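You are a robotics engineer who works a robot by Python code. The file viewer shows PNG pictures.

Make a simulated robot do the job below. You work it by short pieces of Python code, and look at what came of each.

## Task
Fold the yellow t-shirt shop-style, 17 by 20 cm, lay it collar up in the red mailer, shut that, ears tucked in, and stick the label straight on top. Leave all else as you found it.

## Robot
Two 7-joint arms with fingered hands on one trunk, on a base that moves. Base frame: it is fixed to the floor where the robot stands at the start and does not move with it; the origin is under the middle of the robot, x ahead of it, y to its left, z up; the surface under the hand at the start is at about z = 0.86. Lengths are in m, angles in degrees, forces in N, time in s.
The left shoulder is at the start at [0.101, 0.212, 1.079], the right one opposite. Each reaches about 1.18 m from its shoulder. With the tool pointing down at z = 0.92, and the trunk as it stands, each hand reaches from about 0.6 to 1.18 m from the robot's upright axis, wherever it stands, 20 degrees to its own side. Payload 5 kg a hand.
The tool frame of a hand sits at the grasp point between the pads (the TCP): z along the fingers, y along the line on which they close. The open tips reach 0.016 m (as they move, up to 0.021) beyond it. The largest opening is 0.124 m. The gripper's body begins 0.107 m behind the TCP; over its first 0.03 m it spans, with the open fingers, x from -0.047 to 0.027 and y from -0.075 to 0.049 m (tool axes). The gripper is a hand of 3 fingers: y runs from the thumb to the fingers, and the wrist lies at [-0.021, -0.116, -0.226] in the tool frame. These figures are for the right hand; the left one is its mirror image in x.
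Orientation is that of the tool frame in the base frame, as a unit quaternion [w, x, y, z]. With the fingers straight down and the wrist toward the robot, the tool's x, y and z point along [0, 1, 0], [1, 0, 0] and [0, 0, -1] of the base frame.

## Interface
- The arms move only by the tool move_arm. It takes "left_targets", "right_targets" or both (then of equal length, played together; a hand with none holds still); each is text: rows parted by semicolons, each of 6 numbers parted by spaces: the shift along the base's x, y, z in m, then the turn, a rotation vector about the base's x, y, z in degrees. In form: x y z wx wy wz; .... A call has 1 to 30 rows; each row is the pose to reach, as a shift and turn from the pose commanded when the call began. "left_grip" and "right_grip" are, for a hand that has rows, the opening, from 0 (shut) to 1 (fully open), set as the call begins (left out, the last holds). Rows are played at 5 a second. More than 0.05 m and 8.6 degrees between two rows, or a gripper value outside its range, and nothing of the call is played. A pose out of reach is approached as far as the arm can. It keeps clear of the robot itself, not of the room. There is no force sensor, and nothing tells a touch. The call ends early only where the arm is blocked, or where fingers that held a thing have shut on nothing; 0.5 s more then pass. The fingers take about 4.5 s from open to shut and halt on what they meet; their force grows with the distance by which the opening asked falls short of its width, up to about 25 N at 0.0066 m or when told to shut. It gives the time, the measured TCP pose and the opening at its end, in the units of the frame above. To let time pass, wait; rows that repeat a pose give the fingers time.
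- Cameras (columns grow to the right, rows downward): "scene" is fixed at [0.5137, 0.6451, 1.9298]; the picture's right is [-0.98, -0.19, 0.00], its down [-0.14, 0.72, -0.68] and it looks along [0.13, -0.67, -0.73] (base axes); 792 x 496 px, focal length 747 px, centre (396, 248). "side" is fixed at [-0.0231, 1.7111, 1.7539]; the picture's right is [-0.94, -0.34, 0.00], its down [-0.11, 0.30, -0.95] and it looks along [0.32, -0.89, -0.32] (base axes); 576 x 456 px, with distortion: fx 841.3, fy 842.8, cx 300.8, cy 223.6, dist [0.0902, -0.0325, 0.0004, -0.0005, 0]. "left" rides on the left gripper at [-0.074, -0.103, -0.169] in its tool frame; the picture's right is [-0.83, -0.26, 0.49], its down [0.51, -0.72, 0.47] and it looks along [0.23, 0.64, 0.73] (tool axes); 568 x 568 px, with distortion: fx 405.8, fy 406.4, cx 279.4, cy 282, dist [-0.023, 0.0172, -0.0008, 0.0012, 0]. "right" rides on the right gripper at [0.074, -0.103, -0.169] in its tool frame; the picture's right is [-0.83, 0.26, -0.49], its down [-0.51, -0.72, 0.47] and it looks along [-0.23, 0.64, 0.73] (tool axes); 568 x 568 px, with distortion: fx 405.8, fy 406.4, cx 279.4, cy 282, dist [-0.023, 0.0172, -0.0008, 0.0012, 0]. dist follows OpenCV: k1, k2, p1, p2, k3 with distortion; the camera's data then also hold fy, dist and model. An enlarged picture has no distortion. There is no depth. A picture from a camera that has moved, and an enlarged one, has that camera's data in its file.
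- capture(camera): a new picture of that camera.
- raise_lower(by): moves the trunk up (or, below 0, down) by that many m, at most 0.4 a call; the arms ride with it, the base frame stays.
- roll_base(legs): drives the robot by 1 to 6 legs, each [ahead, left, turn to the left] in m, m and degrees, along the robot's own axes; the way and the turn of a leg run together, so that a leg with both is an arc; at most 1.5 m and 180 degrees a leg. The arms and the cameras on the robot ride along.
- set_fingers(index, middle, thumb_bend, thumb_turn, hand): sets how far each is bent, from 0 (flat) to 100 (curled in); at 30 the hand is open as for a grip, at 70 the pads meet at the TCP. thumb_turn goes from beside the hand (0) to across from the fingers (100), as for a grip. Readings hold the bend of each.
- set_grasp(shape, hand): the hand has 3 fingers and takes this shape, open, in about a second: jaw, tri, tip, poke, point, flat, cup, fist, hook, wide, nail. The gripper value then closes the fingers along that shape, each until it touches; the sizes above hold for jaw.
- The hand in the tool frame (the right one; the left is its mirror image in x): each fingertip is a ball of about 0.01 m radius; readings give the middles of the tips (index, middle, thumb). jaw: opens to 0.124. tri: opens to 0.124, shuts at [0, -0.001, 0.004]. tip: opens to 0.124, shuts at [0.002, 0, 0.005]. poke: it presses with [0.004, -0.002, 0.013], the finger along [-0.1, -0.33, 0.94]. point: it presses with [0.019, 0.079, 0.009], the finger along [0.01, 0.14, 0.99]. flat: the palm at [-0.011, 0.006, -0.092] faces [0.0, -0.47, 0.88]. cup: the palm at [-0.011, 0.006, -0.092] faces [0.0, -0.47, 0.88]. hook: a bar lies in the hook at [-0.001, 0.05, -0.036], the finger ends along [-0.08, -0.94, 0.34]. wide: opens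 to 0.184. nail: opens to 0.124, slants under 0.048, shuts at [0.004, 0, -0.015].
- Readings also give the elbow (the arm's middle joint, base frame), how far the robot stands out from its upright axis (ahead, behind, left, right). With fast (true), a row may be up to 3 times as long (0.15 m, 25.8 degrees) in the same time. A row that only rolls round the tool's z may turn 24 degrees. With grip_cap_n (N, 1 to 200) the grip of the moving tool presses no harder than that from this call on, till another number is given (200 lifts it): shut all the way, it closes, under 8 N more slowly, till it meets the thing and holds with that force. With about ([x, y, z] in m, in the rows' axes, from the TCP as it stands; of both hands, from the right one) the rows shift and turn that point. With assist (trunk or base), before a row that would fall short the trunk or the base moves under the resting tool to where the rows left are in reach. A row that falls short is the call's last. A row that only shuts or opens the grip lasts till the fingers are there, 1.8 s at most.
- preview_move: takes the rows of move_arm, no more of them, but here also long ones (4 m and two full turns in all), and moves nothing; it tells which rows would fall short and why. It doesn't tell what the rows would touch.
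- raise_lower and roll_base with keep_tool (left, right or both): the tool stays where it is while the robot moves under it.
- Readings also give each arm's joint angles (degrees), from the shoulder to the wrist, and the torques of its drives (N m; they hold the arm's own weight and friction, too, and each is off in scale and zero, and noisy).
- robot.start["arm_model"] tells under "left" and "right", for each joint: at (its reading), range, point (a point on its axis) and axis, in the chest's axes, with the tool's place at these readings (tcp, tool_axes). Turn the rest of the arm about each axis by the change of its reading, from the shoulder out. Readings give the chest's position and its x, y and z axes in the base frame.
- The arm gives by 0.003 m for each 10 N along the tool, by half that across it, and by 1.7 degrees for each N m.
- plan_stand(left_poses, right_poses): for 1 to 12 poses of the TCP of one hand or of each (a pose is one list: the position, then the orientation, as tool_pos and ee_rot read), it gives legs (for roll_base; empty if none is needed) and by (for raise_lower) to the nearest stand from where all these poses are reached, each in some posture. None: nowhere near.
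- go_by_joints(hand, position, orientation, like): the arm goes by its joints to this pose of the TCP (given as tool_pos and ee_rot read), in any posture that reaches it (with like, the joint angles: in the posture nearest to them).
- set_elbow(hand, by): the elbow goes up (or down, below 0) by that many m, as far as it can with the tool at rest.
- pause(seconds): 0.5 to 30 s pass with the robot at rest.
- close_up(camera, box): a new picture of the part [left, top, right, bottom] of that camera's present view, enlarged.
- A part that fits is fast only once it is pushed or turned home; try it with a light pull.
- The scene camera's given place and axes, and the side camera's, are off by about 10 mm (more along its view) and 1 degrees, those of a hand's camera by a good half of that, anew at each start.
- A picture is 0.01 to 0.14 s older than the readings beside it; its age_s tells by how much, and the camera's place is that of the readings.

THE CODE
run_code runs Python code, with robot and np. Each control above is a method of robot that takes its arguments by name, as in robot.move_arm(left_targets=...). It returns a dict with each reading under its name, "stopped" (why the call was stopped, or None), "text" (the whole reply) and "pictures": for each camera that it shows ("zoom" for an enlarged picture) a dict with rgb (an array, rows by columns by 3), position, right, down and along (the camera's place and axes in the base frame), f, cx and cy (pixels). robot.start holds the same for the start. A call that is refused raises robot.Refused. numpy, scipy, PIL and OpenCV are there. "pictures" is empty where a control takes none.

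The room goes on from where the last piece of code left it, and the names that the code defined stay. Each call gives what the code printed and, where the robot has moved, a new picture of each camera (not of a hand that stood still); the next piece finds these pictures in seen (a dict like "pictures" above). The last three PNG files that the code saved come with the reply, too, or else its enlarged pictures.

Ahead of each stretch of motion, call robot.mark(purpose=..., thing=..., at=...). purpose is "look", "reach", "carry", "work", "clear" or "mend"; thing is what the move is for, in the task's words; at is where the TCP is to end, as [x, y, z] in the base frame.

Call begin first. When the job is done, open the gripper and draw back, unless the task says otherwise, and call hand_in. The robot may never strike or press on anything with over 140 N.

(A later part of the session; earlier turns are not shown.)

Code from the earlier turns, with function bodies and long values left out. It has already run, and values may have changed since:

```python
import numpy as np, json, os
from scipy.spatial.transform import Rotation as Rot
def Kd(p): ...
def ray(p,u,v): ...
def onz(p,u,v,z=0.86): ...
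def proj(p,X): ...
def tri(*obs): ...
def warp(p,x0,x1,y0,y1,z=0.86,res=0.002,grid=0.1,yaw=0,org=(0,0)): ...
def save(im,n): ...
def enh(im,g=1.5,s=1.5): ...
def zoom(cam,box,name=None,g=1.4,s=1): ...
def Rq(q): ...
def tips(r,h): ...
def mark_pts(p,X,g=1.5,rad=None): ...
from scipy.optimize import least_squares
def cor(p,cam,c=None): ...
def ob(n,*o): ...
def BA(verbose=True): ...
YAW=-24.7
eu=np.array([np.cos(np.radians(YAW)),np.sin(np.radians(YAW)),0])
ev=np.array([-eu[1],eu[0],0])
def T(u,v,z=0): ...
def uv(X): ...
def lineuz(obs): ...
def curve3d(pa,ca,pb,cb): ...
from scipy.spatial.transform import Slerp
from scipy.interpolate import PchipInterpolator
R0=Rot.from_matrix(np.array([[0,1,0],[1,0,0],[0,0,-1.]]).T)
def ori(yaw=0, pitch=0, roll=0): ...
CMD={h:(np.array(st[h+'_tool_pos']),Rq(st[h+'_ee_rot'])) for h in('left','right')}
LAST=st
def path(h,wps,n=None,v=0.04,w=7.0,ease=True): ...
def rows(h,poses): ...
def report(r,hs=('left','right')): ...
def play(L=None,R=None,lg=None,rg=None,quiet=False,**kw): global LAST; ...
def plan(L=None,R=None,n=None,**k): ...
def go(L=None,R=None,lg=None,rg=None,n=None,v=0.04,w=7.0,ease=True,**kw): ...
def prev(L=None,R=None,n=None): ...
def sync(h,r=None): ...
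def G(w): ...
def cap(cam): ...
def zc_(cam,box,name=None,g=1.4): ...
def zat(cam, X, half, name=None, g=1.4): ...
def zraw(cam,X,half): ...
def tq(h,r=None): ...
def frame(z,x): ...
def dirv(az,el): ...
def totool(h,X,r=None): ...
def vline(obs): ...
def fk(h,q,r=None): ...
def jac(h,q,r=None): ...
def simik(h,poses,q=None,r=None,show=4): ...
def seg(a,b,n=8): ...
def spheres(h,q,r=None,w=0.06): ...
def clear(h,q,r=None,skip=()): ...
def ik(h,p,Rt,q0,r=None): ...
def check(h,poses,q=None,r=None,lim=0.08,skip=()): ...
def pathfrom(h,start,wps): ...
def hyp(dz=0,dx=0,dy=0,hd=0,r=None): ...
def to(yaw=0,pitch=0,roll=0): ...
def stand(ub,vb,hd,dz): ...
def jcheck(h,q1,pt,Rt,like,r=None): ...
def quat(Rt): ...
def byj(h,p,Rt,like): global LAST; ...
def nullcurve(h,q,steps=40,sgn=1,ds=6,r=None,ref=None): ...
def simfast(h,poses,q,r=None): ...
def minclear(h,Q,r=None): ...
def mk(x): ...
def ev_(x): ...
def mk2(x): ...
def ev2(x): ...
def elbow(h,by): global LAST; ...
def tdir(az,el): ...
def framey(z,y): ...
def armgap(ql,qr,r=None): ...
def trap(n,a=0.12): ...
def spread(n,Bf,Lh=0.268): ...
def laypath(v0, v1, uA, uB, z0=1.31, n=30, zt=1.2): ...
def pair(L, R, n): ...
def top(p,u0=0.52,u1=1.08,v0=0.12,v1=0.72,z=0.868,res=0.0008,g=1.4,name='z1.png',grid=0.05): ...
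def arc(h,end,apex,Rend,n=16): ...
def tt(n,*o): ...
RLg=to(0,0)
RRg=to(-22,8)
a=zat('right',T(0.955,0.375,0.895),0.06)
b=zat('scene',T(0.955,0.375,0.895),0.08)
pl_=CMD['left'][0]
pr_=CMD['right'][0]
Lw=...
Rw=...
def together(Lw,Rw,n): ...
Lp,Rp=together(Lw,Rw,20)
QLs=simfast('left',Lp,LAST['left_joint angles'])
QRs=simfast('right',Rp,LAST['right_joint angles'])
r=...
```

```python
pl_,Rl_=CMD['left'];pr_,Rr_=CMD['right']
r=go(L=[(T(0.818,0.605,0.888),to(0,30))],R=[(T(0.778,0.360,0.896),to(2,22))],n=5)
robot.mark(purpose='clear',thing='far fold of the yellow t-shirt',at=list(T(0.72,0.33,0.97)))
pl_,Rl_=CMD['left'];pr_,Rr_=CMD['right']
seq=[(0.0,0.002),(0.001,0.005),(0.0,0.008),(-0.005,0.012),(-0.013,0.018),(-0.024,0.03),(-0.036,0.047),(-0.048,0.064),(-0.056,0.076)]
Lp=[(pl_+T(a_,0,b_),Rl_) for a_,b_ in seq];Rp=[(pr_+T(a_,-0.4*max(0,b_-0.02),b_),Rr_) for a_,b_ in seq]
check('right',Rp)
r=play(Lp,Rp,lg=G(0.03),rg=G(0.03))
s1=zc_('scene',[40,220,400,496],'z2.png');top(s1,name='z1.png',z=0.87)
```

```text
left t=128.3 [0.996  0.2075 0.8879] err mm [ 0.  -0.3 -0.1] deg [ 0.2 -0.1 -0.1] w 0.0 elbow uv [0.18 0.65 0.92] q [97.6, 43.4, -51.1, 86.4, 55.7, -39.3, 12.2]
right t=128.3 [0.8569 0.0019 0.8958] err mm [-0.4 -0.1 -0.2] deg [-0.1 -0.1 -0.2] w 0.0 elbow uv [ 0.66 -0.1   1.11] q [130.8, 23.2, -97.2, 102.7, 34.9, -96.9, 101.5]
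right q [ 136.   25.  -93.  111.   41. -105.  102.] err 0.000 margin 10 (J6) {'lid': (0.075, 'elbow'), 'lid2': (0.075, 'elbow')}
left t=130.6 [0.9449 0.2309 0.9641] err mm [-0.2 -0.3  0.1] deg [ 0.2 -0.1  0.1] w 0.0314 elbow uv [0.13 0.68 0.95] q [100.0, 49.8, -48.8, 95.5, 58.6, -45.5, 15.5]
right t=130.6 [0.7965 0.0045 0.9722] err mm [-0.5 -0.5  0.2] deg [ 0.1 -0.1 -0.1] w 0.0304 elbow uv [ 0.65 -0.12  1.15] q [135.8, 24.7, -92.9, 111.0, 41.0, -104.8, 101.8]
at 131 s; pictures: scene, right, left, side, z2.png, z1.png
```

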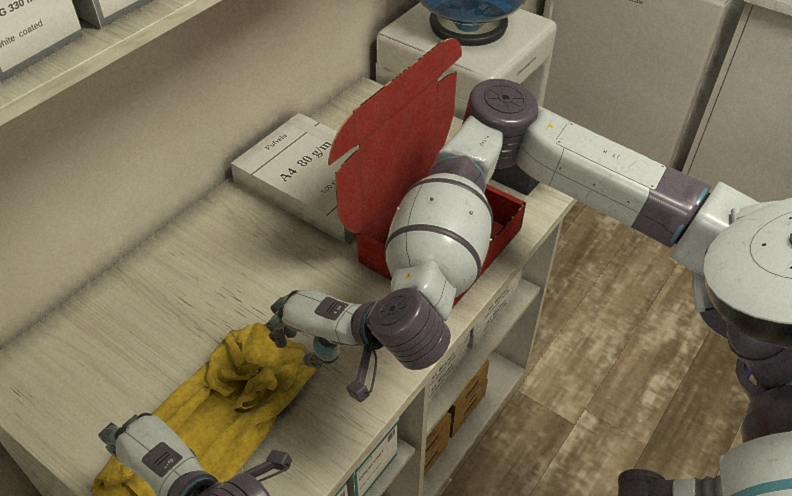

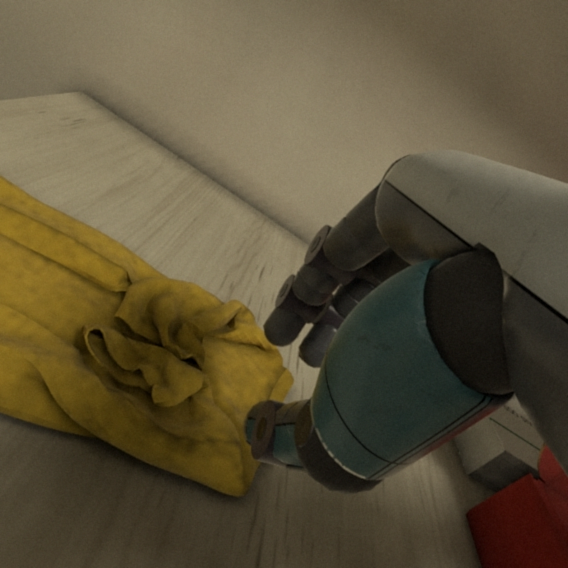

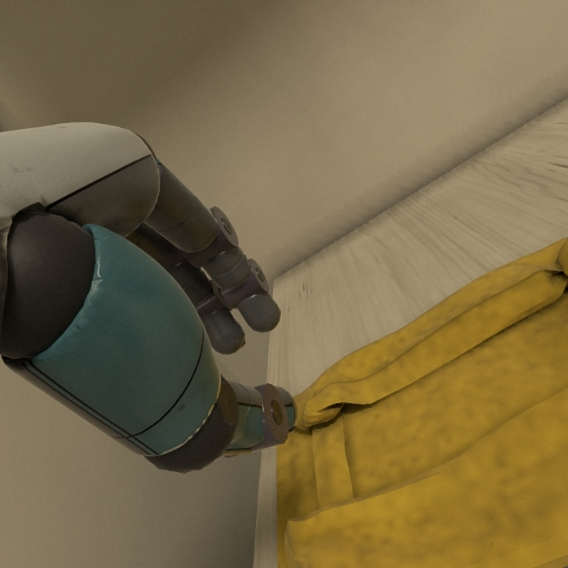

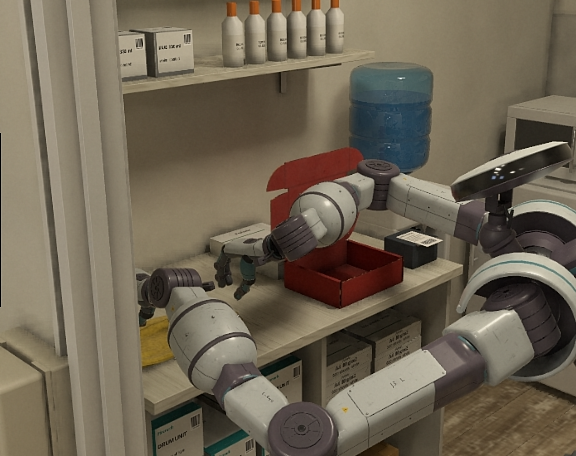

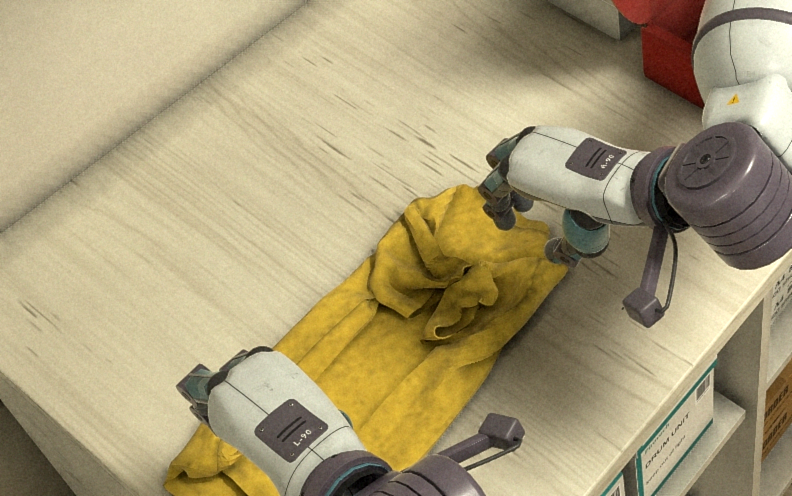

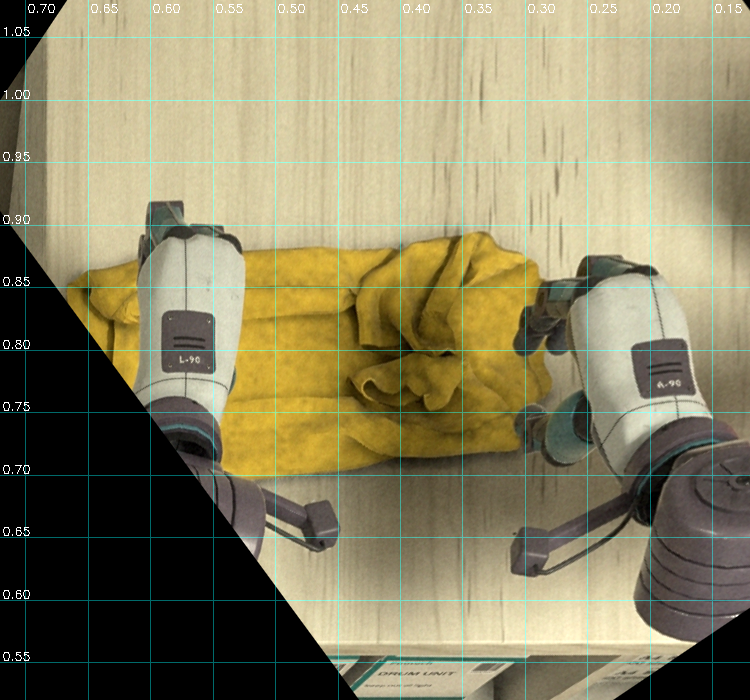

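```python
e1=zc_('scene',[185,305,345,435],'z1.png',g=1.6);e2=zc_('right',[30,230,320,520],'z2.png',g=2.0);e3=zc_('left',[240,200,568,568],'z3.png',g=1.8)
r0=cap('right');l0=cap('left')
```

```text
at 131 s; pictures: z1.png, z2.png, z3.png
```

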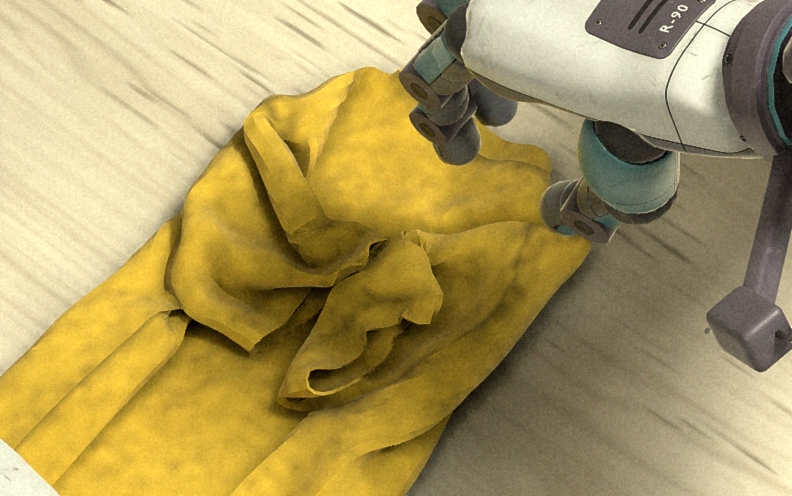

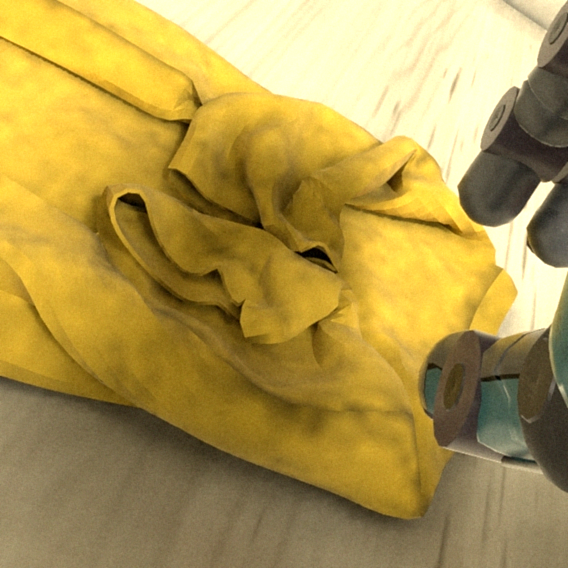

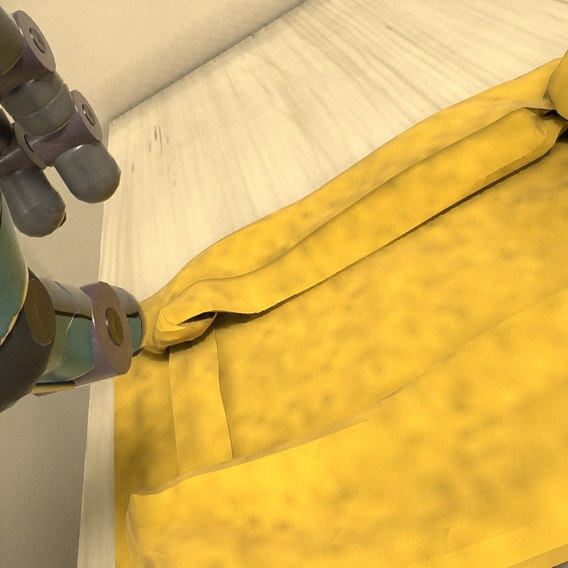

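```python
tt('far shoulder',(e1,256,108),(e2,402,139));tt('far armpit',(e1,178,311),(e2,197,108));tt('far cuff corner',(e1,251,350),(e2,169,167));tt('near cuff',(e1,434,322),(e2,246,341));tt('near cuff L',(e1,307,380),(e2,106,190))
tt('near notch',(e1,453,412),(e2,138,406))
print('near shoulder',uv(onz(e2,422,516,0.868)),'collar',uv(onz(e2,515,285,0.87)),uv(onz(e1,548,152,0.87)))
s1=zc_('scene',[40,220,400,496])
for px in[(165,488),(180,452),(200,425),(270,355),(330,293),(370,257),(420,197),(465,185)]: print('far/hem',uv(onz(s1,*px,0.872)).round(3))
for px in[(113,440),(116,560)]: print('hem',uv(onz(e3,*px,0.866)).round(3))
for px in[(0,412),(95,436),(240,494)]: print('near',uv(onz(r0,*px,0.867)).round(3))
for px in[(135,300),(210,245),(380,150),(480,92)]: print('far sil',[uv(onz(e3,*px,z)).round(3) for z in(0.875,0.885)])
```

```text
far shoulder [0.8742 0.3535 0.898 ] [0.0021, 0.0021]
far armpit [0.84   0.4379 0.8774] [0.0014, 0.0014]
far cuff corner [0.8028 0.4319 0.8751] [0.0021, 0.0021]
near cuff [0.7476 0.3769 0.8775] [0.0015, 0.0015]
near cuff L [0.7592 0.4379 0.8964] [0.0006, 0.0006]
near notch [0.7246 0.3954 0.8544] [0.0029, 0.0029]
near shoulder [0.7285 0.2973 0.868 ] collar [0.8585 0.2714 0.87  ] [0.7697 0.2784 0.87  ]
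far/hem [0.848 0.667 0.872]
far/hem [0.864 0.639 0.872]
far/hem [0.87  0.613 0.872]
far/hem [0.874 0.532 0.872]
far/hem [0.879 0.456 0.872]
far/hem [0.879 0.407 0.872]
far/hem [0.891 0.329 0.872]
far/hem [0.865 0.292 0.872]
hem [0.794 0.662 0.866]
hem [0.742 0.66  0.866]
near [0.707 0.446 0.867]
near [0.719 0.398 0.867]
near [0.728 0.301 0.867]
far sil [array([0.865, 0.644, 0.875]), array([0.85 , 0.637, 0.885])]
far sil [array([0.877, 0.596, 0.875]), array([0.861, 0.592, 0.885])]
far sil [array([0.878, 0.498, 0.875]), array([0.862, 0.5  , 0.885])]
far sil [array([0.88 , 0.445, 0.875]), array([0.864, 0.45 , 0.885])]
at 131 s; pictures: 263_zoom.png
```

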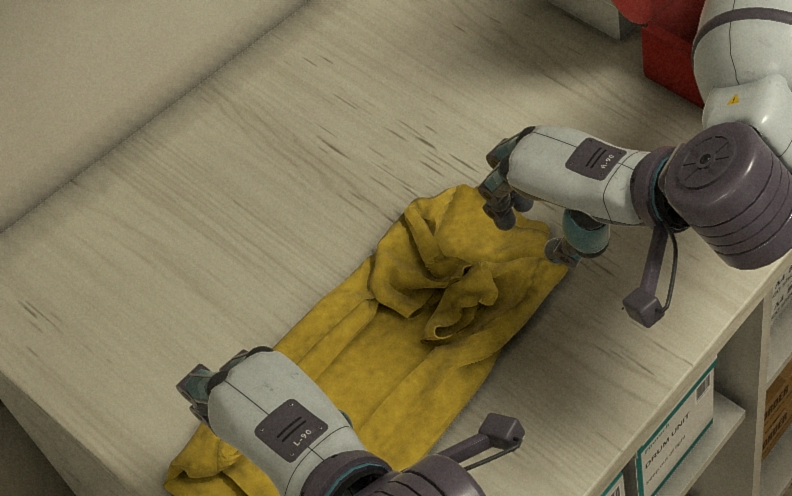

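```python
def spheres(h,q,r=None,w=0.04):
    p,Rt,pts,axs=fk(h,q,r);sx=1 if h=='right' else -1
    S=[(x,0.055,'upper') for x in seg(pts[2],pts[3])]+[(pts[3],0.075,'elbow')]
    S+=[(x,rr,'fore') for x,rr in zip(seg(pts[4],pts[5],7),(0.05,0.06,0.07,0.07,0.06,0.045,0.062))]
    y=w/2+0.01
    for loc,rr,n in[((0.078,-0.11,-0.177),0.024,'cam'),((0.03,-0.10,-0.19),0.02,'cam'),((-0.015,-0.08,-0.195),0.04,'hand'),((-0.01,-0.045,-0.16),0.037,'hand'),((-0.008,-0.012,-0.135),0.036,'hand'),((-0.005,0.02,-0.11),0.032,'hand'),
                    ((0,-0.052,-0.10),0.022,'thumb'),((0,-0.03-y*0.45,-0.06),0.017,'thumb'),((0,-y-0.008,-0.022),0.014,'thumb'),((0,-y,0.004),0.01,'tip'),
                    ((0.012,0.035+y*0.55,-0.058),0.015,'finger'),((-0.018,0.035+y*0.55,-0.058),0.015,'finger'),((0.01,y+0.014,-0.017),0.014,'finger'),((-0.017,y+0.014,-0.017),0.014,'finger'),((0.009,y,0.005),0.01,'tip'),((-0.016,y,0.005),0.01,'tip')]:
        S.append((p+Rt.apply(np.array(loc)*[sx,1,1]),rr,n))
    return S
def armgap(ql,qr,r=None,w=0.04):
    a=spheres('left',ql,r,w);b=spheres('right',qr,r,w)
    A_=np.array([s[0] for s in a]);B_=np.array([s[0] for s in b]);D=np.linalg.norm(A_[:,None]-B_[None],axis=2)-np.array([s[1] for s in a])[:,None]-np.array([s[1] for s in b])[None]
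    i,j=np.unravel_index(D.argmin(),D.shape);return round(float(D[i,j]),3),a[i][2],b[j][2]
def stage(H,pl,Rl,pr,Rr,ql0,qr0,name='',skip=('box',)):
    ql,el=ik('left',T(*pl),Rl,np.array(ql0,float),H);qr,er=ik('right',T(*pr),Rr,np.array(qr0,float),H)
    cl={('L',k):v for k,v in clear('left',ql,H).items() if v[0]<0.04 and k!='table' and not(k=='box' and v[1] in('tip','finger','thumb'))};cl.update({('R',k):v for k,v in clear('right',qr,H).items() if v[0]<0.04 and k!='table' and not(k=='box' and v[1] in('tip','finger','thumb'))})
    print('  ',name,ql.round(),'e%.0f'%el,qr.round(),'e%.0f'%er,armgap(ql,qr,H),cl)
    return ql,qr
for dx,dy in[(0,0),(0.12,0.02)]:
  for yl,ll,yr,lr in[(-90,15,90,-35),(-75,15,75,-35),(-90,20,60,-35),(-60,20,90,-40)]:
    H=hyp(0,dx,dy);print('base',dx,dy,'left far',yl,ll,'right near',yr,lr)
    Rl,Rr=to(yl,0,ll),to(yr,0,lr)
    ql,qr=stage(H,(0.835,0.635,0.877),Rl,(0.715,0.63,0.877),Rr,[120,30,-55,60,90,-70,-50],[130,10,-85,90,70,-70,10],'hem')
    ql,qr=stage(H,(0.865,0.325,0.877),Rl,(0.745,0.315,0.877),Rr,ql,qr,'shoulder')
    ql,qr=stage(H,(0.775,-0.15,1.07),Rl,(0.655,-0.15,1.07),Rr,ql,qr,'box0')
    ql,qr=stage(H,(0.775,0.01,0.90),Rl,(0.655,0.01,0.90),Rr,ql,qr,'box1')
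```

```text
base 0 0 left far -90 15 right near 90 -35
   hem [ 126.   12.  -56.    9.   96.  -97. -120.] e19 [127.   1. -91.  72.  53. -55.   6.] e0 (-0.011, 'fore', 'hand') {}
   shoulder [114.  12. -57.  55.  95. -85. -81.] e0 [127.  40. -92. 112.  51. -56.   8.] e0 (0.057, 'fore', 'hand') {}
   box0 [127. -17. -60.  66.  88. -79. -39.] e0 [147. 100. -78. 134. 102. -66. -39.] e0 (0.066, 'cam', 'hand') {('L', 'lid'): (0.009, 'tip'), ('L', 'lid2'): (0.009, 'tip')}
   box1 [112.   2. -65.  82.  85. -75. -46.] e0 [129.  83. -90. 142.  63. -51.  -8.] e0 (0.066, 'cam', 'hand') {('L', 'lid'): (0.009, 'tip'), ('L', 'lid2'): (0.009, 'tip')}
base 0 0 left far -75 15 right near 75 -35
   hem [ 122.   17.  -54.   23.   95.  -90. -101.] e0 [129.  -3. -94.  68.  48. -64.  21.] e0 (-0.025, 'fore', 'hand') {}
   shoulder [112.  15. -57.  64.  88. -77. -63.] e0 [130.  36. -95. 112.  45. -68.  25.] e0 (0.025, 'cam', 'hand') {}
   box0 [127. -16. -62.  71.  78. -77. -20.] e0 [148.  98. -78. 138.  89. -71. -18.] e0 (0.019, 'cam', 'hand') {('L', 'lid'): (-0.001, 'finger'), ('L', 'lid2'): (-0.001, 'finger')}
   box1 [112.   3. -66.  87.  75. -72. -27.] e0 [107.  77. -65. 143.  53. -68.   8.] e12 (0.013, 'cam', 'hand') {('L', 'lid'): (-0.001, 'finger'), ('L', 'lid2'): (-0.001, 'finger')}
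base 0 0 left far -90 20 right near 60 -35
   hem [ 125.   12.  -53.    9.   95.  -96. -123.] e7 [130.  -9. -96.  61.  48. -73.  32.] e0 (-0.085, 'fore', 'fore') {}
   shoulder [111.  14. -55.  60.  92. -82. -81.] e0 [133.  31. -98. 110.  44. -79.  39.] e0 (0.035, 'cam', 'hand') {}
   box0 [125. -16. -59.  71.  82. -78. -38.] e0 [151.  93. -80. 141.  78. -81.   1.] e0 (0.027, 'cam', 'hand') {('L', 'lid'): (0.009, 'tip'), ('L', 'lid2'): (0.009, 'tip')}
   box1 [110.   3. -63.  86.  80. -73. -46.] e0 [103.  68. -60. 143.  46. -87.  22.] e17 (0.018, 'cam', 'hand') {('L', 'lid'): (0.009, 'tip'), ('L', 'lid2'): (0.009, 'tip'), ('R', 'disp'): (0.038, 'elbow')}
base 0 0 left far -60 20 right near 90 -40
   hem [115.  29. -56.  50.  93. -74. -78.] e0 [127.   1. -93.  74.  47. -56.   9.] e0 (0.0, 'cam', 'hand') {}
   shoulder [111.  20. -62.  75.  77. -67. -43.] e0 [128.  40. -94. 114.  44. -57.  11.] e0 (0.002, 'cam', 'hand') {}
   box0 [129. -15. -65.  77.  66. -78.  -2.] e0 [148. 102. -79. 137.  99. -64. -40.] e0 (-0.001, 'cam', 'hand') {('L', 'lid'): (-0.009, 'finger'), ('L', 'lid2'): (-0.009, 'finger')}
   box1 [114.   4. -71.  93.  61. -70.  -6.] e0 [109.  83. -70. 143.  58. -52.  -9.] e10 (-0.007, 'cam', 'hand') {('L', 'lid'): (-0.009, 'finger'), ('L', 'lid2'): (-0.009, 'finger')}
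base 0.12 0.02 left far -90 15 right near 90 -35
   hem [111.  33. -54.  62. 103. -94. -92.] e0 [127.   8. -91.  94.  45. -66.  19.] e0 (0.023, 'fore', 'hand') {('R', 'lid'): (0.008, 'elbow'), ('R', 'lid2'): (0.008, 'elbow')}
   shoulder [109.  21. -59.  83.  95. -80. -63.] e0 [127.  47. -91. 131.  46. -64.  17.] e0 (0.073, 'cam', 'hand') {('R', 'lid'): (-0.0, 'elbow'), ('R', 'lid2'): (-0.0, 'elbow')}
   box0 [127. -17. -63.  80.  85. -77. -23.] e0 [159. 114. -77. 142. 112. -77. -44.] e0 (0.066, 'cam', 'hand') {('L', 'lid'): (0.009, 'tip'), ('L', 'lid2'): (0.009, 'tip')}
   box1 [112.   3. -69.  98.  81. -72. -30.] e0 [ 74. 102. -36. 143.  91. -39. -30.] e75 (0.019, 'hand', 'hand') {('L', 'lid'): (0.009, 'tip'), ('L', 'lid2'): (0.009, 'tip')}
base 0.12 0.02 left far -75 15 right near 75 -35
   hem [110.  37. -55.  70. 100. -83. -76.] e0 [129.   3. -93.  91.  43. -77.  33.] e0 (0.015, 'fore', 'hand') {('R', 'lid'): (0.023, 'elbow'), ('R', 'lid2'): (0.028, 'elbow')}
   shoulder [109.  23. -61.  89.  87. -74. -46.] e0 [130.  42. -94. 130.  42. -77.  33.] e0 (0.025, 'cam', 'hand') {('R', 'lid'): (-0.012, 'elbow'), ('R', 'lid2'): (-0.012, 'elbow')}
   box0 [128. -17. -65.  84.  76. -77.  -5.] e0 [130. 116. -55. 143. 108. -67. -30.] e18 (0.013, 'cam', 'hand') {('L', 'lid'): (-0.001, 'finger'), ('L', 'lid2'): (-0.001, 'finger')}
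   box1 [114.   3. -72. 102.  71. -71. -10.] e0 [ 77.  89. -31. 143.  76. -61.  -5.] e98 (-0.01, 'hand', 'hand') {('L', 'lid'): (-0.001, 'finger'), ('L', 'lid2'): (-0.001, 'finger')}
base 0.12 0.02 left far -90 20 right near 60 -35
   hem [109.  36. -53.  66. 103. -89. -93.] e0 [130.  -2. -95.  86.  45. -86.  44.] e0 (0.002, 'fore', 'hand') {}
   shoulder [107.  22. -59.  87.  92. -77. -64.] e0 [132.  36. -97. 128.  43. -89.  47.] e0 (0.035, 'cam', 'hand') {('R', 'lid'): (-0.019, 'elbow'), ('R', 'lid2'): (-0.019, 'elbow')}
   box0 [126. -17. -63.  84.  80. -76. -22.] e0 [115. 115. -41. 143. 100. -69. -12.] e39 (0.019, 'thumb', 'finger') {('L', 'lid'): (0.009, 'tip'), ('L', 'lid2'): (0.009, 'tip')}
   box1 [111.   4. -69. 101.  76. -70. -29.] e0 [ 83.  69. -30. 143.  63. -95.  13.] e108 (-0.036, 'hand', 'hand') {('L', 'lid'): (0.009, 'tip'), ('L', 'lid2'): (0.009, 'tip'), ('R', 'lid'): (0.032, 'finger'), ('R', 'disp'): (-0.042, 'elbow'), ('R', 'lid2'): (0.032, 'finger')}
base 0.12 0.02 left far -60 20 right near 90 -40
   hem [108.  43. -57.  82.  92. -70. -60.] e0 [127.   7. -92.  96.  40. -68.  21.] e0 (0.0, 'cam', 'hand') {('R', 'lid'): (0.009, 'elbow'), ('R', 'lid2'): (0.009, 'elbow')}
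   shoulder [108.  26. -63.  97.  72. -69. -26.] e0 [128.  46. -94. 132.  39. -66.  19.] e0 (0.002, 'cam', 'hand') {('R', 'lid'): (-0.002, 'elbow'), ('R', 'lid2'): (-0.002, 'elbow')}
   box0 [129. -19. -66.  88.  63. -83.  12.] e0 [151. 117. -72. 143. 112. -70. -48.] e5 (-0.004, 'cam', 'hand') {('L', 'lid'): (-0.009, 'finger'), ('L', 'lid2'): (-0.009, 'finger')}
   box1 [115.   2. -74. 107.  56. -76.   9.] e0 [ 68. 106. -33. 143.  89. -31. -32.] e89 (-0.006, 'thumb', 'tip') {('L', 'lid'): (-0.009, 'finger'), ('L', 'lid2'): (-0.009, 'finger')}
at 131 s; pictures: none, as the robot has not moved
```

```python
def score(H,yl,ll,yr,lr,verbose=False):
    Rl,Rr=to(yl,0,ll),to(yr,0,lr);ql=[112,30,-55,60,95,-80,-80];qr=[135,10,-95,90,60,-65,10];out=[]
    for pl,pr in[((0.835,0.635,0.877),(0.715,0.63,0.877)),((0.865,0.325,0.877),(0.745,0.315,0.877))]:
        ql,el=ik('left',T(*pl),Rl,np.array(ql,float),H);qr,er=ik('right',T(*pr),Rr,np.array(qr,float),H)
        c=min([v[0] for k,v in clear('left',ql,H,('table',)).items()]+[v[0] for k,v in clear('right',qr,H,('table',)).items()])
        out+= [min(armgap(ql,qr,H)[0],0.04),min(c,0.04),-(el+er)/100+0.04,(min(ql[3],qr[3])-25)/500,(qr[1]+18)/200]
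    return min(out)
res=[]
for ub,vb,hd in[(0.0,0.0,24.7),(0.05,0.05,24.7),(0.04,0.08,15),(0.02,0.12,12),(0.05,0.12,15),(0.0,0.15,5),(0.04,0.16,8),(0.06,0.04,15)]:
    H=stand(ub,vb,hd,0)
    for o in[(-90,15,90,-35),(-85,10,90,-35),(-90,10,95,-40),(-80,15,95,-35),(-90,20,100,-40)]:
        res.append((round(score(H,*o),3),(ub,vb,hd),o))
res.sort(reverse=True)
for x in res[:12]: print(x)
print([x for x in res if x[1][2]==24.7][:4])
```

```text
(np.float64(0.04), (0.05, 0.12, 15), (-90, 20, 100, -40))
(np.float64(0.04), (0.04, 0.16, 8), (-80, 15, 95, -35))
(np.float64(0.04), (0.04, 0.16, 8), (-85, 10, 90, -35))
(np.float64(0.04), (0.04, 0.16, 8), (-90, 20, 100, -40))
(np.float64(0.04), (0.04, 0.16, 8), (-90, 15, 90, -35))
(np.float64(0.04), (0.04, 0.16, 8), (-90, 10, 95, -40))
(np.float64(0.04), (0.02, 0.12, 12), (-90, 20, 100, -40))
(np.float64(0.04), (0.0, 0.15, 5), (-80, 15, 95, -35))
(np.float64(0.04), (0.0, 0.15, 5), (-90, 20, 100, -40))
(np.float64(0.04), (0.0, 0.15, 5), (-90, 10, 95, -40))
(0.038, (0.0, 0.15, 5), (-85, 10, 90, -35))
(0.038, (0.0, 0.15, 5), (-90, 15, 90, -35))
[(0.025, (0.05, 0.05, 24.7), (-90, 20, 100, -40)), (0.019, (0.05, 0.05, 24.7), (-80, 15, 95, -35)), (0.013, (0.05, 0.05, 24.7), (-90, 10, 95, -40)), (0.011, (0.05, 0.05, 24.7), (-90, 15, 90, -35))]
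at 131 s; pictures: none, as the robot has not moved
```

```python
def ridecheck(b,hd):
    x0,y0,h0=LAST['robot x, y, heading'];out={}
    for s in np.linspace(0,1,6):
        H=hyp(0,(b[0]-x0)*s,(b[1]-y0)*s,(hd-h0)*s)
        for h in('left','right'):
            for k,v in clear(h,LAST[h+'_joint angles'],H).items():
                if (h,k) not in out or v<out[h,k]: out[h,k]=v
    print({k:v for k,v in out.items() if v[0]<0.1});return min(v[0] for v in out.values())
def leg(b,hd):
    x0,y0,h0=LAST['robot x, y, heading'];th=hd-h0;d=Rot.from_euler('z',-(h0+th/2),degrees=True).apply([b[0]-x0,b[1]-y0,0])/np.sinc(np.radians(th)/2/np.pi)
    return [[float(d[0]),float(d[1]),float(th)]]
def roll(b,hd,**k):
    global LAST
    r=robot.roll_base(legs=leg(b,hd),**k);LAST=r;sync('left');sync('right');report(r);print(r['robot x, y, heading'],[l for l in r['text'].split('\n') if not l.split(':')[0] in r]);return r
b=T(0.025,0.125)[:2];hd=YAW+12
print(leg(b,hd))
if ridecheck(b,hd)>0.03:
    robot.mark(purpose='reach',thing='hem corners of the yellow t-shirt',at=list(T(0.835,0.635,0.877)))
    r=roll(b,hd)
```

```text
[[0.0646612969125751, 0.1107216669675834, -12.6]]
{('left', 'wall'): (0.083, 'elbow'), ('right', 'lid'): (0.083, 'elbow'), ('right', 'lid2'): (0.083, 'elbow')}
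left t=132.6 [1.0482 0.1217 0.9636] err mm [0. 0. 0.] deg [0. 0. 0.] w 0.0314 elbow uv [0.31 0.76 0.95] q [100.0, 49.8, -48.8, 95.5, 58.7, -45.5, 15.5]
right t=132.6 [ 0.8542 -0.0668  0.9715] err mm [0. 0. 0.] deg [0. 0. 0.] w 0.0304 elbow uv [ 0.64 -0.13  1.15] q [135.8, 24.6, -92.9, 111.0, 41.1, -104.8, 101.8]
[0.0772, 0.1005, -12.9] []
at 133 s; pictures: scene, right, left, side
```

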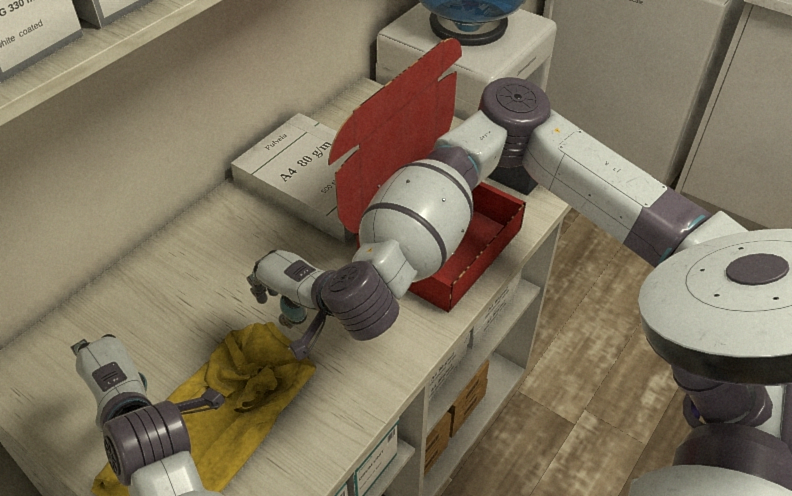

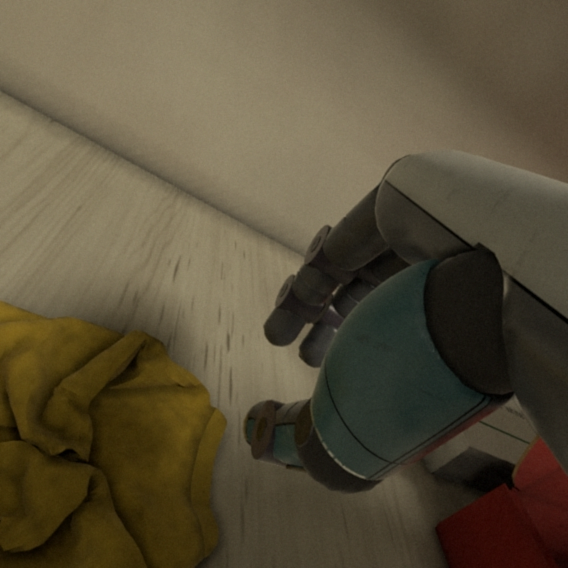

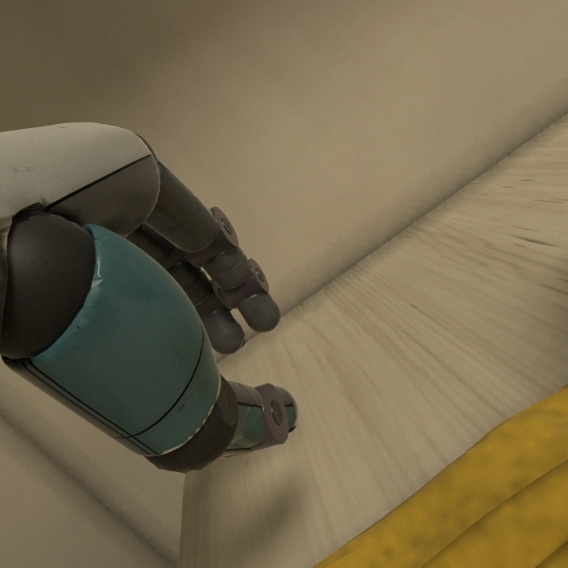

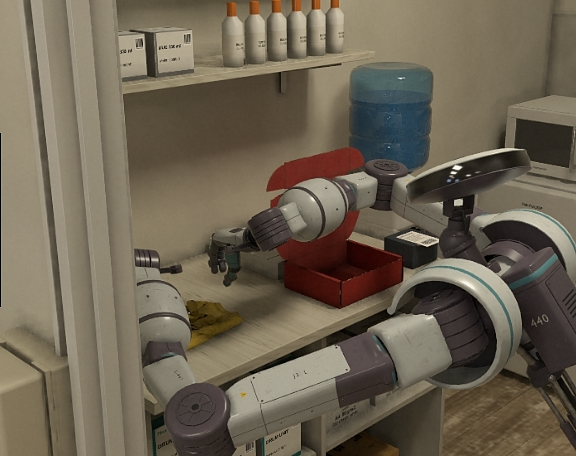

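```python
tr=tips(LAST,'right');tl=tips(LAST,'left')
a=zat('scene',tr.mean(0),0.08);b=zat('side',tr.mean(0),0.08);c=zat('scene',tl.mean(0),0.09)
save(mark_pts(a,tr,rad=0.01),'z1.png');save(mark_pts(b,tr,rad=0.01,g=1.7),'z2.png');save(mark_pts(c,tl,rad=0.01),'z3.png')
r0=cap('right');print(uv(onz(r0,226,420,0.87)),uv(onz(r0,143,333,0.898)),uv(onz(r0,435,527,0.937)))
```

```text
[0.8511 0.2724 0.87  ] [0.8736 0.3518 0.898 ] [0.7683 0.1701 0.937 ]
at 133 s; pictures: z1.png, z2.png, z3.png
```

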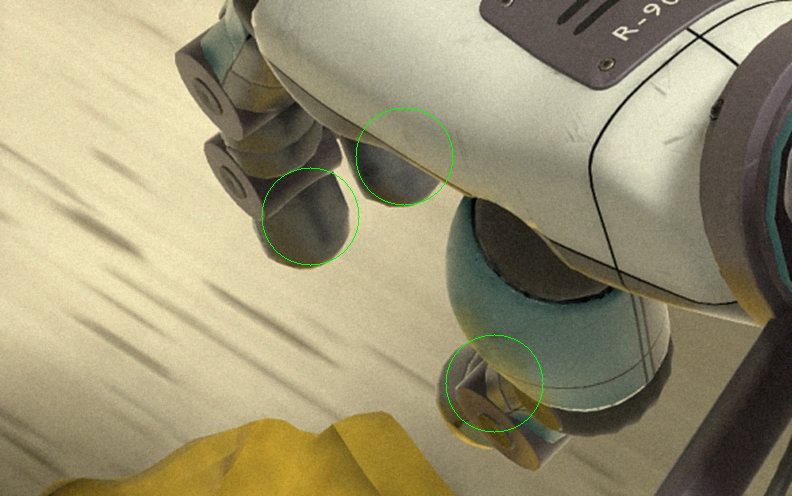

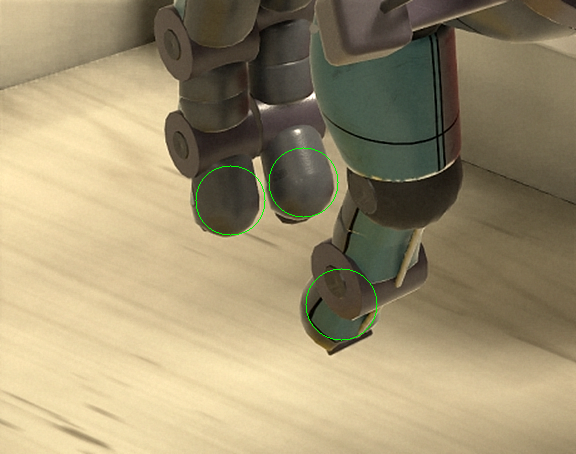

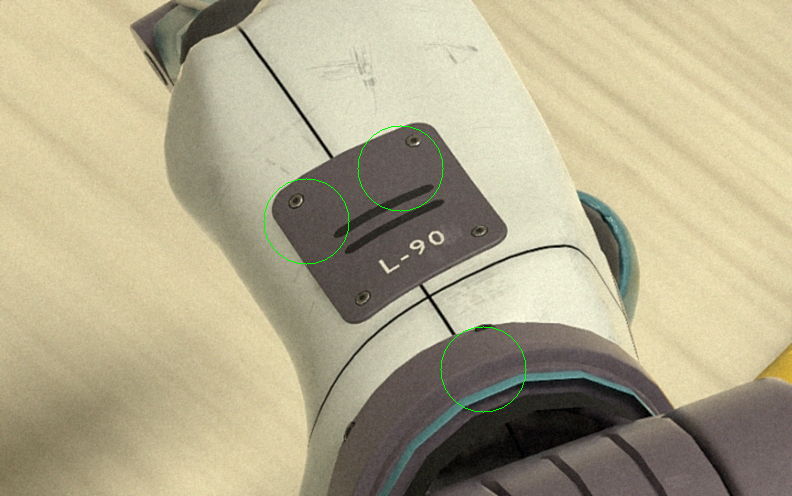

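```python
def tipsT(h,w):
    y=w/2+0.01;sx=1 if h=='right' else -1
    return np.array([[0.0085*sx,y-0.001,0.005],[-0.0155*sx,y,0.0048],[0,-y,0.003]])
def pinchpose(h,u,v,yaw,lean,w,z_index,z_thumb):
    tp=tipsT(h,w)
    def R_(p): return Rot.from_euler('z',yaw+YAW,degrees=True)*Rot.from_euler('y',-p,degrees=True)*Rot.from_euler('x',lean,degrees=True)*R0
    s=least_squares(lambda x:(R_(x[0]).apply(tp)[[0,2],2]+x[1]-[z_index,z_thumb])*1000,[0,0.88]).x
    Rt=R_(s[0]);mid=Rt.apply(tp[[0,2]].mean(0))
    return T(u,v,s[1])-[mid[0],mid[1],0],Rt,s[0]
pL,RL,a1=pinchpose('left',0.835,0.639,-88,17,0.035,0.8755,0.870)
pR,RR,a2_=pinchpose('right',0.717,0.634,95,-36,0.035,0.8735,0.8755)
print(uv(pL),a1,uv(pR),a2_)
def both(Lp,Rp,verbose=True):
    QLs=simfast('left',Lp,LAST['left_joint angles']);QRs=simfast('right',Rp,LAST['right_joint angles'])
    if verbose: check('left',Lp,lim=0.05,skip=('table',));check('right',Rp,lim=0.05,skip=('table',))
    g=min(armgap(a_,b_) for a_,b_ in zip(QLs,QRs))
    k=max(1,int(np.ceil(len(Lp)/30)));pv=robot.preview_move(left_targets=rows('left',Lp[k-1::k]),right_targets=rows('right',Rp[k-1::k]))['text'].split('\n')[0]
    c=min(v[0] for h,Q in(('left',QLs),('right',QRs)) for q in Q for v in clear(h,q,None,('table','box') if len(SKIP) else('table',)).values())
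    print('gap',g,'clear',c,pv);return pv.startswith('every') and g[0]>0.01 and c>0.008
SKIP=()
Lw=[(T(0.865,0.61,0.96),to(-55,15,8)),(pL+[0,0,0.04],RL)];Rw=[(T(0.735,0.45,0.985),to(55,15,-18)),(pR+[0,0,0.04],RR)]
Lp,Rp=together(Lw,Rw,20)
if both(Lp,Rp):
    r=play(Lp,Rp,lg=G(0.035),rg=G(0.035))
```

```text
[0.8379 0.6395 0.8778] 10.48236371556221 [0.7181 0.6341 0.8803] 4.876310985749168
left q [109.  43. -48.  60. 110. -91. -88.] err 0.000 margin 24 (J6) {}
right q [ 139.    2. -101.   88.   57.  -42.   14.] err 0.000 margin 11 (J6) {}
gap (0.049, 'fore', 'hand') clear 0.061 every row is in reach
left t=136.9 [1.028  0.2302 0.9184] err mm [-0.5 -0.7  0.6] deg [-0.3 -0.1  0. ] w 0.035 elbow uv [0.37 0.73 0.99] q [108.9, 42.8, -46.6, 60.0, 110.0, -90.9, -88.0]
right t=136.9 [0.9171 0.2756 0.9211] err mm [-0.3 -0.4  0.8] deg [ 0.2 -0.  -0.1] w 0.0343 elbow uv [0.62 0.05 1.18] q [139.3, 2.1, -101.3, 88.2, 57.4, -42.0, 14.5]
at 137 s; pictures: scene, right, left, side
```

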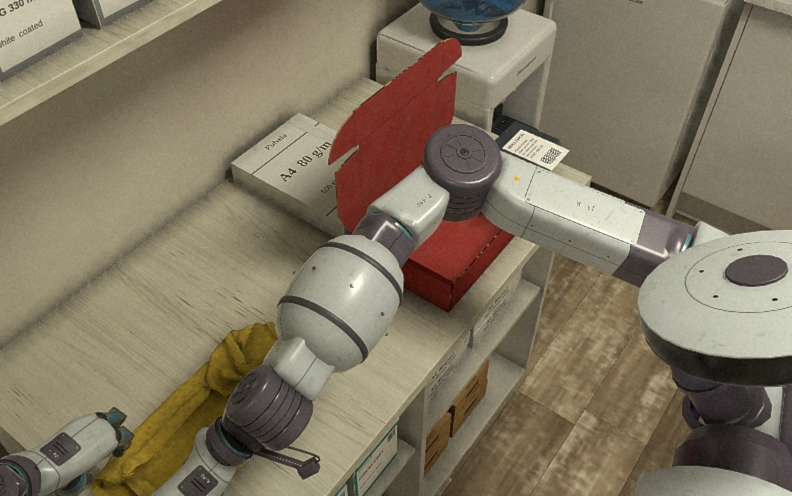

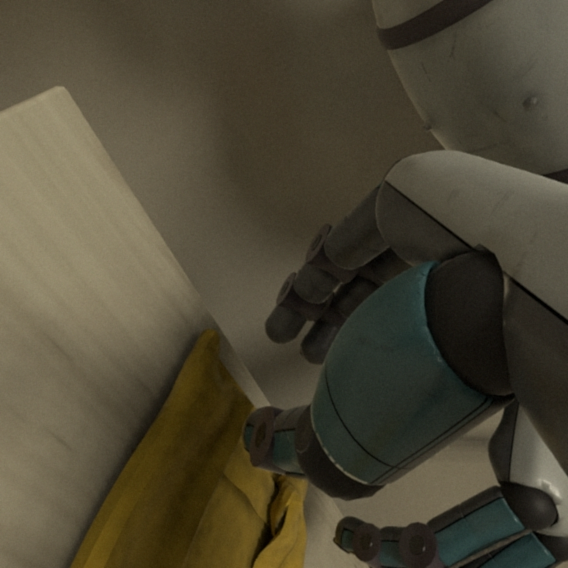

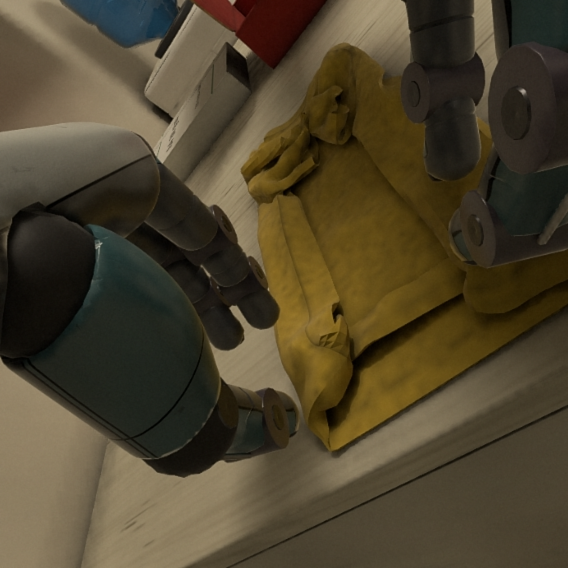

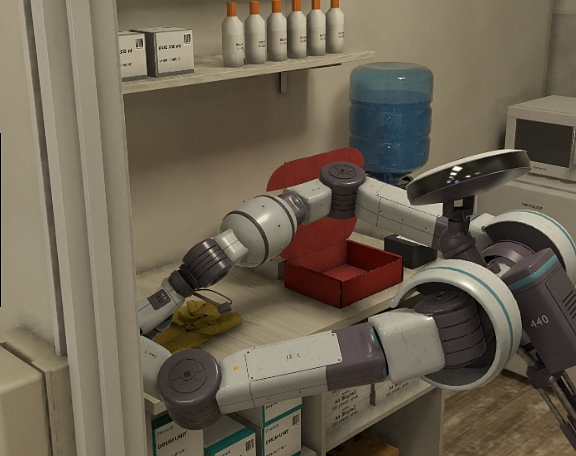

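```python
l0=cap('left');r0=cap('right')
top(l0,0.64,0.92,0.5,0.72,z=0.868,res=0.0005,g=1.9,name='z1.png',grid=0.02);top(r0,0.64,0.92,0.5,0.72,z=0.868,res=0.0005,g=2.2,name='z2.png',grid=0.02)
print([uv(t).round(3) for t in tips(LAST,'left')],[uv(t).round(3) for t in tips(LAST,'right')])
```

```text
[array([0.832, 0.611, 0.917]), array([0.854, 0.613, 0.923]), array([0.839, 0.666, 0.911])] [array([0.712, 0.661, 0.915]), array([0.731, 0.661, 0.927]), array([0.723, 0.605, 0.915])]
at 137 s; pictures: z1.png, z2.png
```

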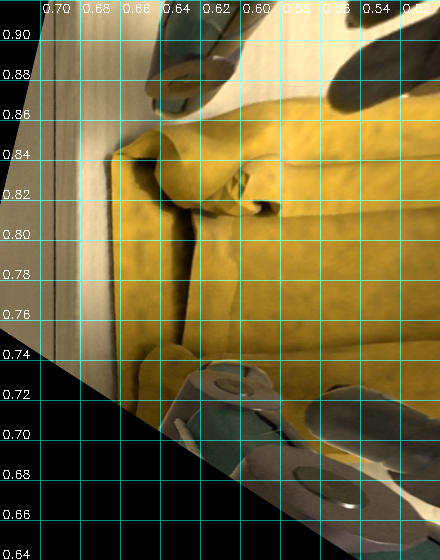

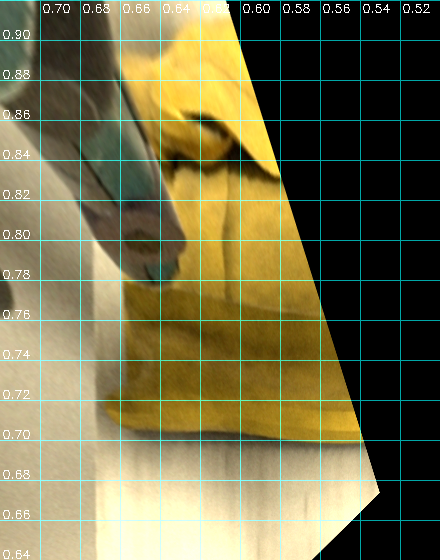

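```python
pL2=pL+T(-0.005,0);pR2=pR+T(0.005,0)
r=go(L=[(pL2,RL)],R=[(pR2,RR)],n=6)
eL=r['left_tool_pos'][2]-pL2[2];eR=r['right_tool_pos'][2]-pR2[2]
dl=float(np.clip(eL-0.002,-0.003,0.004));dr=float(np.clip(eR-0.002,-0.003,0.004));print(dl,dr)
zat('left',T(0.835,0.64,0.87),0.06,'z1.png',g=2.0);zat('right',T(0.72,0.64,0.87),0.06,'z2.png',g=2.3);
```

```text
left t=138.5 [1.0229 0.2336 0.8797] err mm [-1.   0.6  1.9] deg [-0.2 -0.1  0.2] w 0.0353 elbow uv [0.36 0.73 0.97] q [105.3, 43.6, -46.8, 61.2, 110.0, -88.7, -90.0]
right t=138.5 [0.9203 0.2737 0.8826] err mm [-1.6 -0.2  2.3] deg [ 0.2 -0.   0. ] w 0.0343 elbow uv [0.63 0.06 1.15] q [135.6, 1.9, -102.3, 87.7, 52.9, -41.2, 15.9]
-0.00012418847782635738 0.00034409683407055254
at 139 s; pictures: scene, right, left, side, z1.png, z2.png
```

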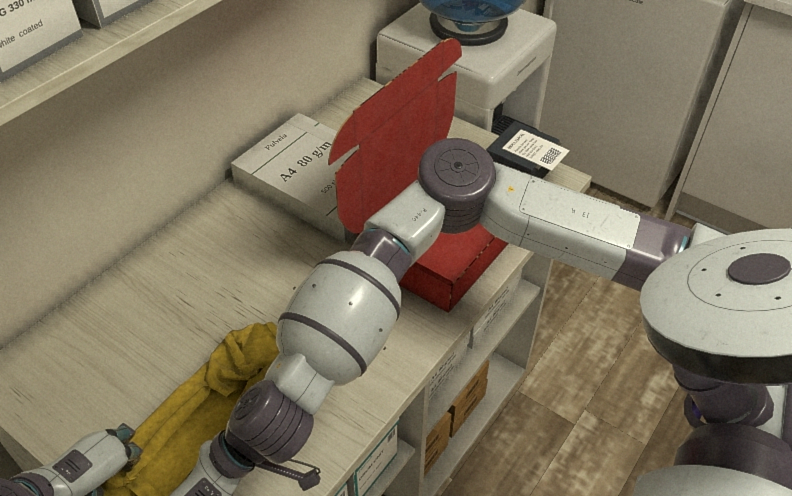

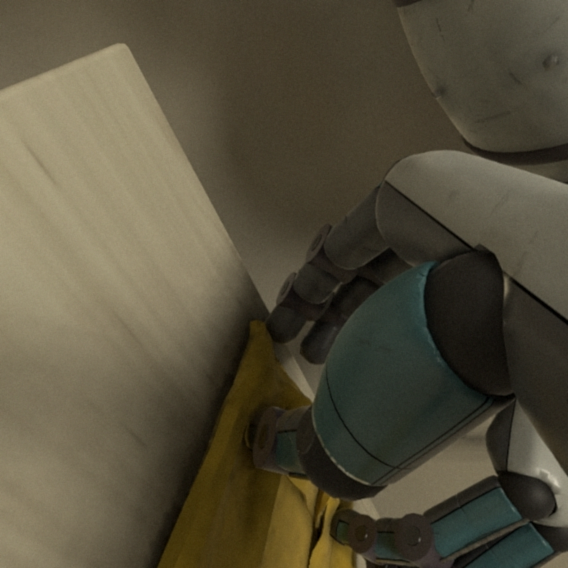

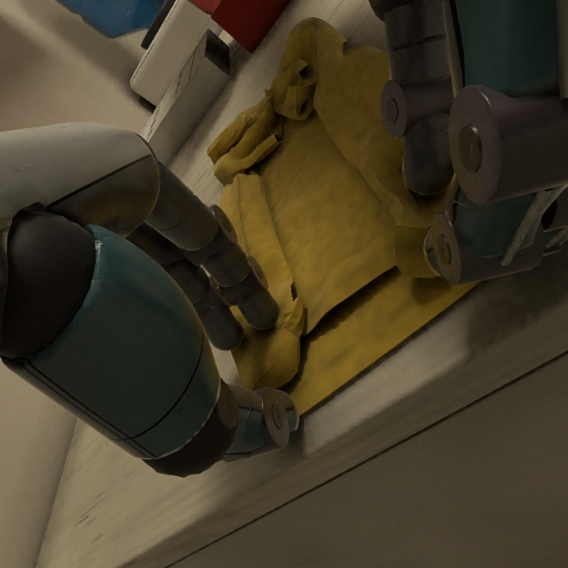

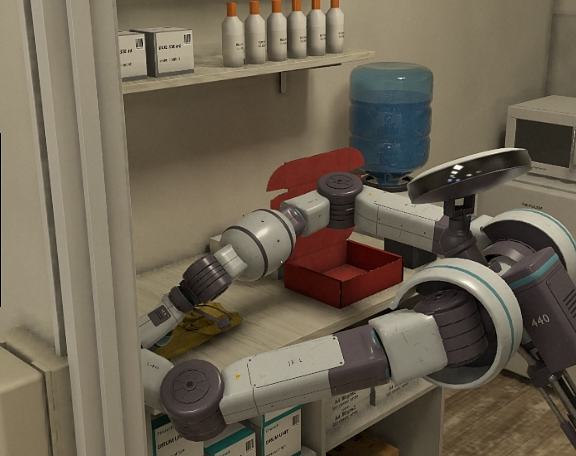

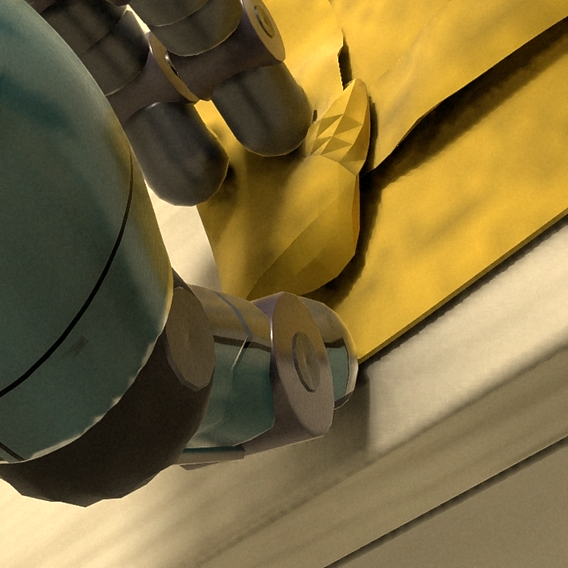

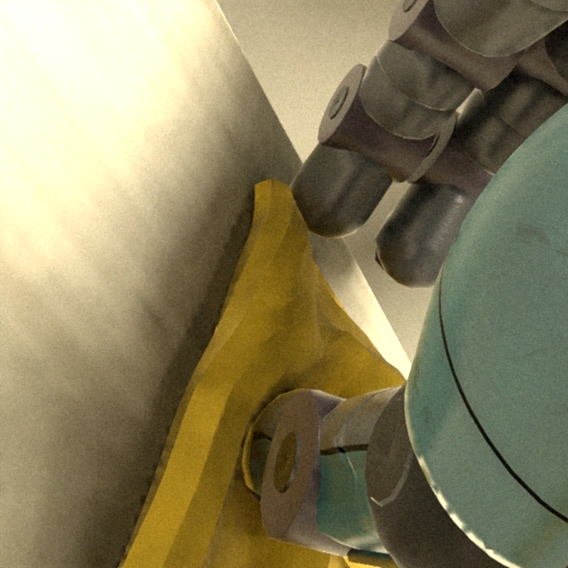

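```python
Lp=[(pL2+T(0,-0.005*i/7,0.001*i/7),RL) for i in range(1,8)]+[(pL2+T(0,-0.005,0.001),RL)]
Rp=[(pR2+T(0,-0.006*i/7,0),RR) for i in range(1,8)]+[(pR2+T(0,-0.006,0),RR)]
r=play(Lp,Rp,lg=0,rg=0);print(r['left_fingertips'],r['right_fingertips'])
zat('left',T(0.79,0.64,0.87),0.09,'z1.png',g=2.0);zat('right',T(0.72,0.64,0.87),0.06,'z2.png',g=2.3);
```

```text
left t=142.7 [1.0214 0.2283 0.8799] err mm [-0.4 -0.1  1.1] deg [-0.3  0.   0. ] w 0.0 elbow uv [0.36 0.73 0.97] q [105.2, 43.5, -46.7, 61.9, 109.9, -88.4, -89.4]
right t=142.7 [0.919  0.2696 0.8821] err mm [-0.4  1.1  1.8] deg [ 0.2 -0.1  0. ] w 0.0 elbow uv [0.63 0.05 1.15] q [135.5, 2.5, -102.2, 88.4, 52.5, -41.4, 16.1]
[[-0.0084, 0.0063, 0.0062], [0.0158, 0.0001, 0.0043], [0.0001, -0.0116, 0.0043]] [[0.0068, 0.0058, 0.0049], [-0.0157, 0.0036, 0.0054], [-0.0024, -0.0108, 0.0028]]
at 143 s; pictures: scene, right, left, side, z1.png, z2.png
```

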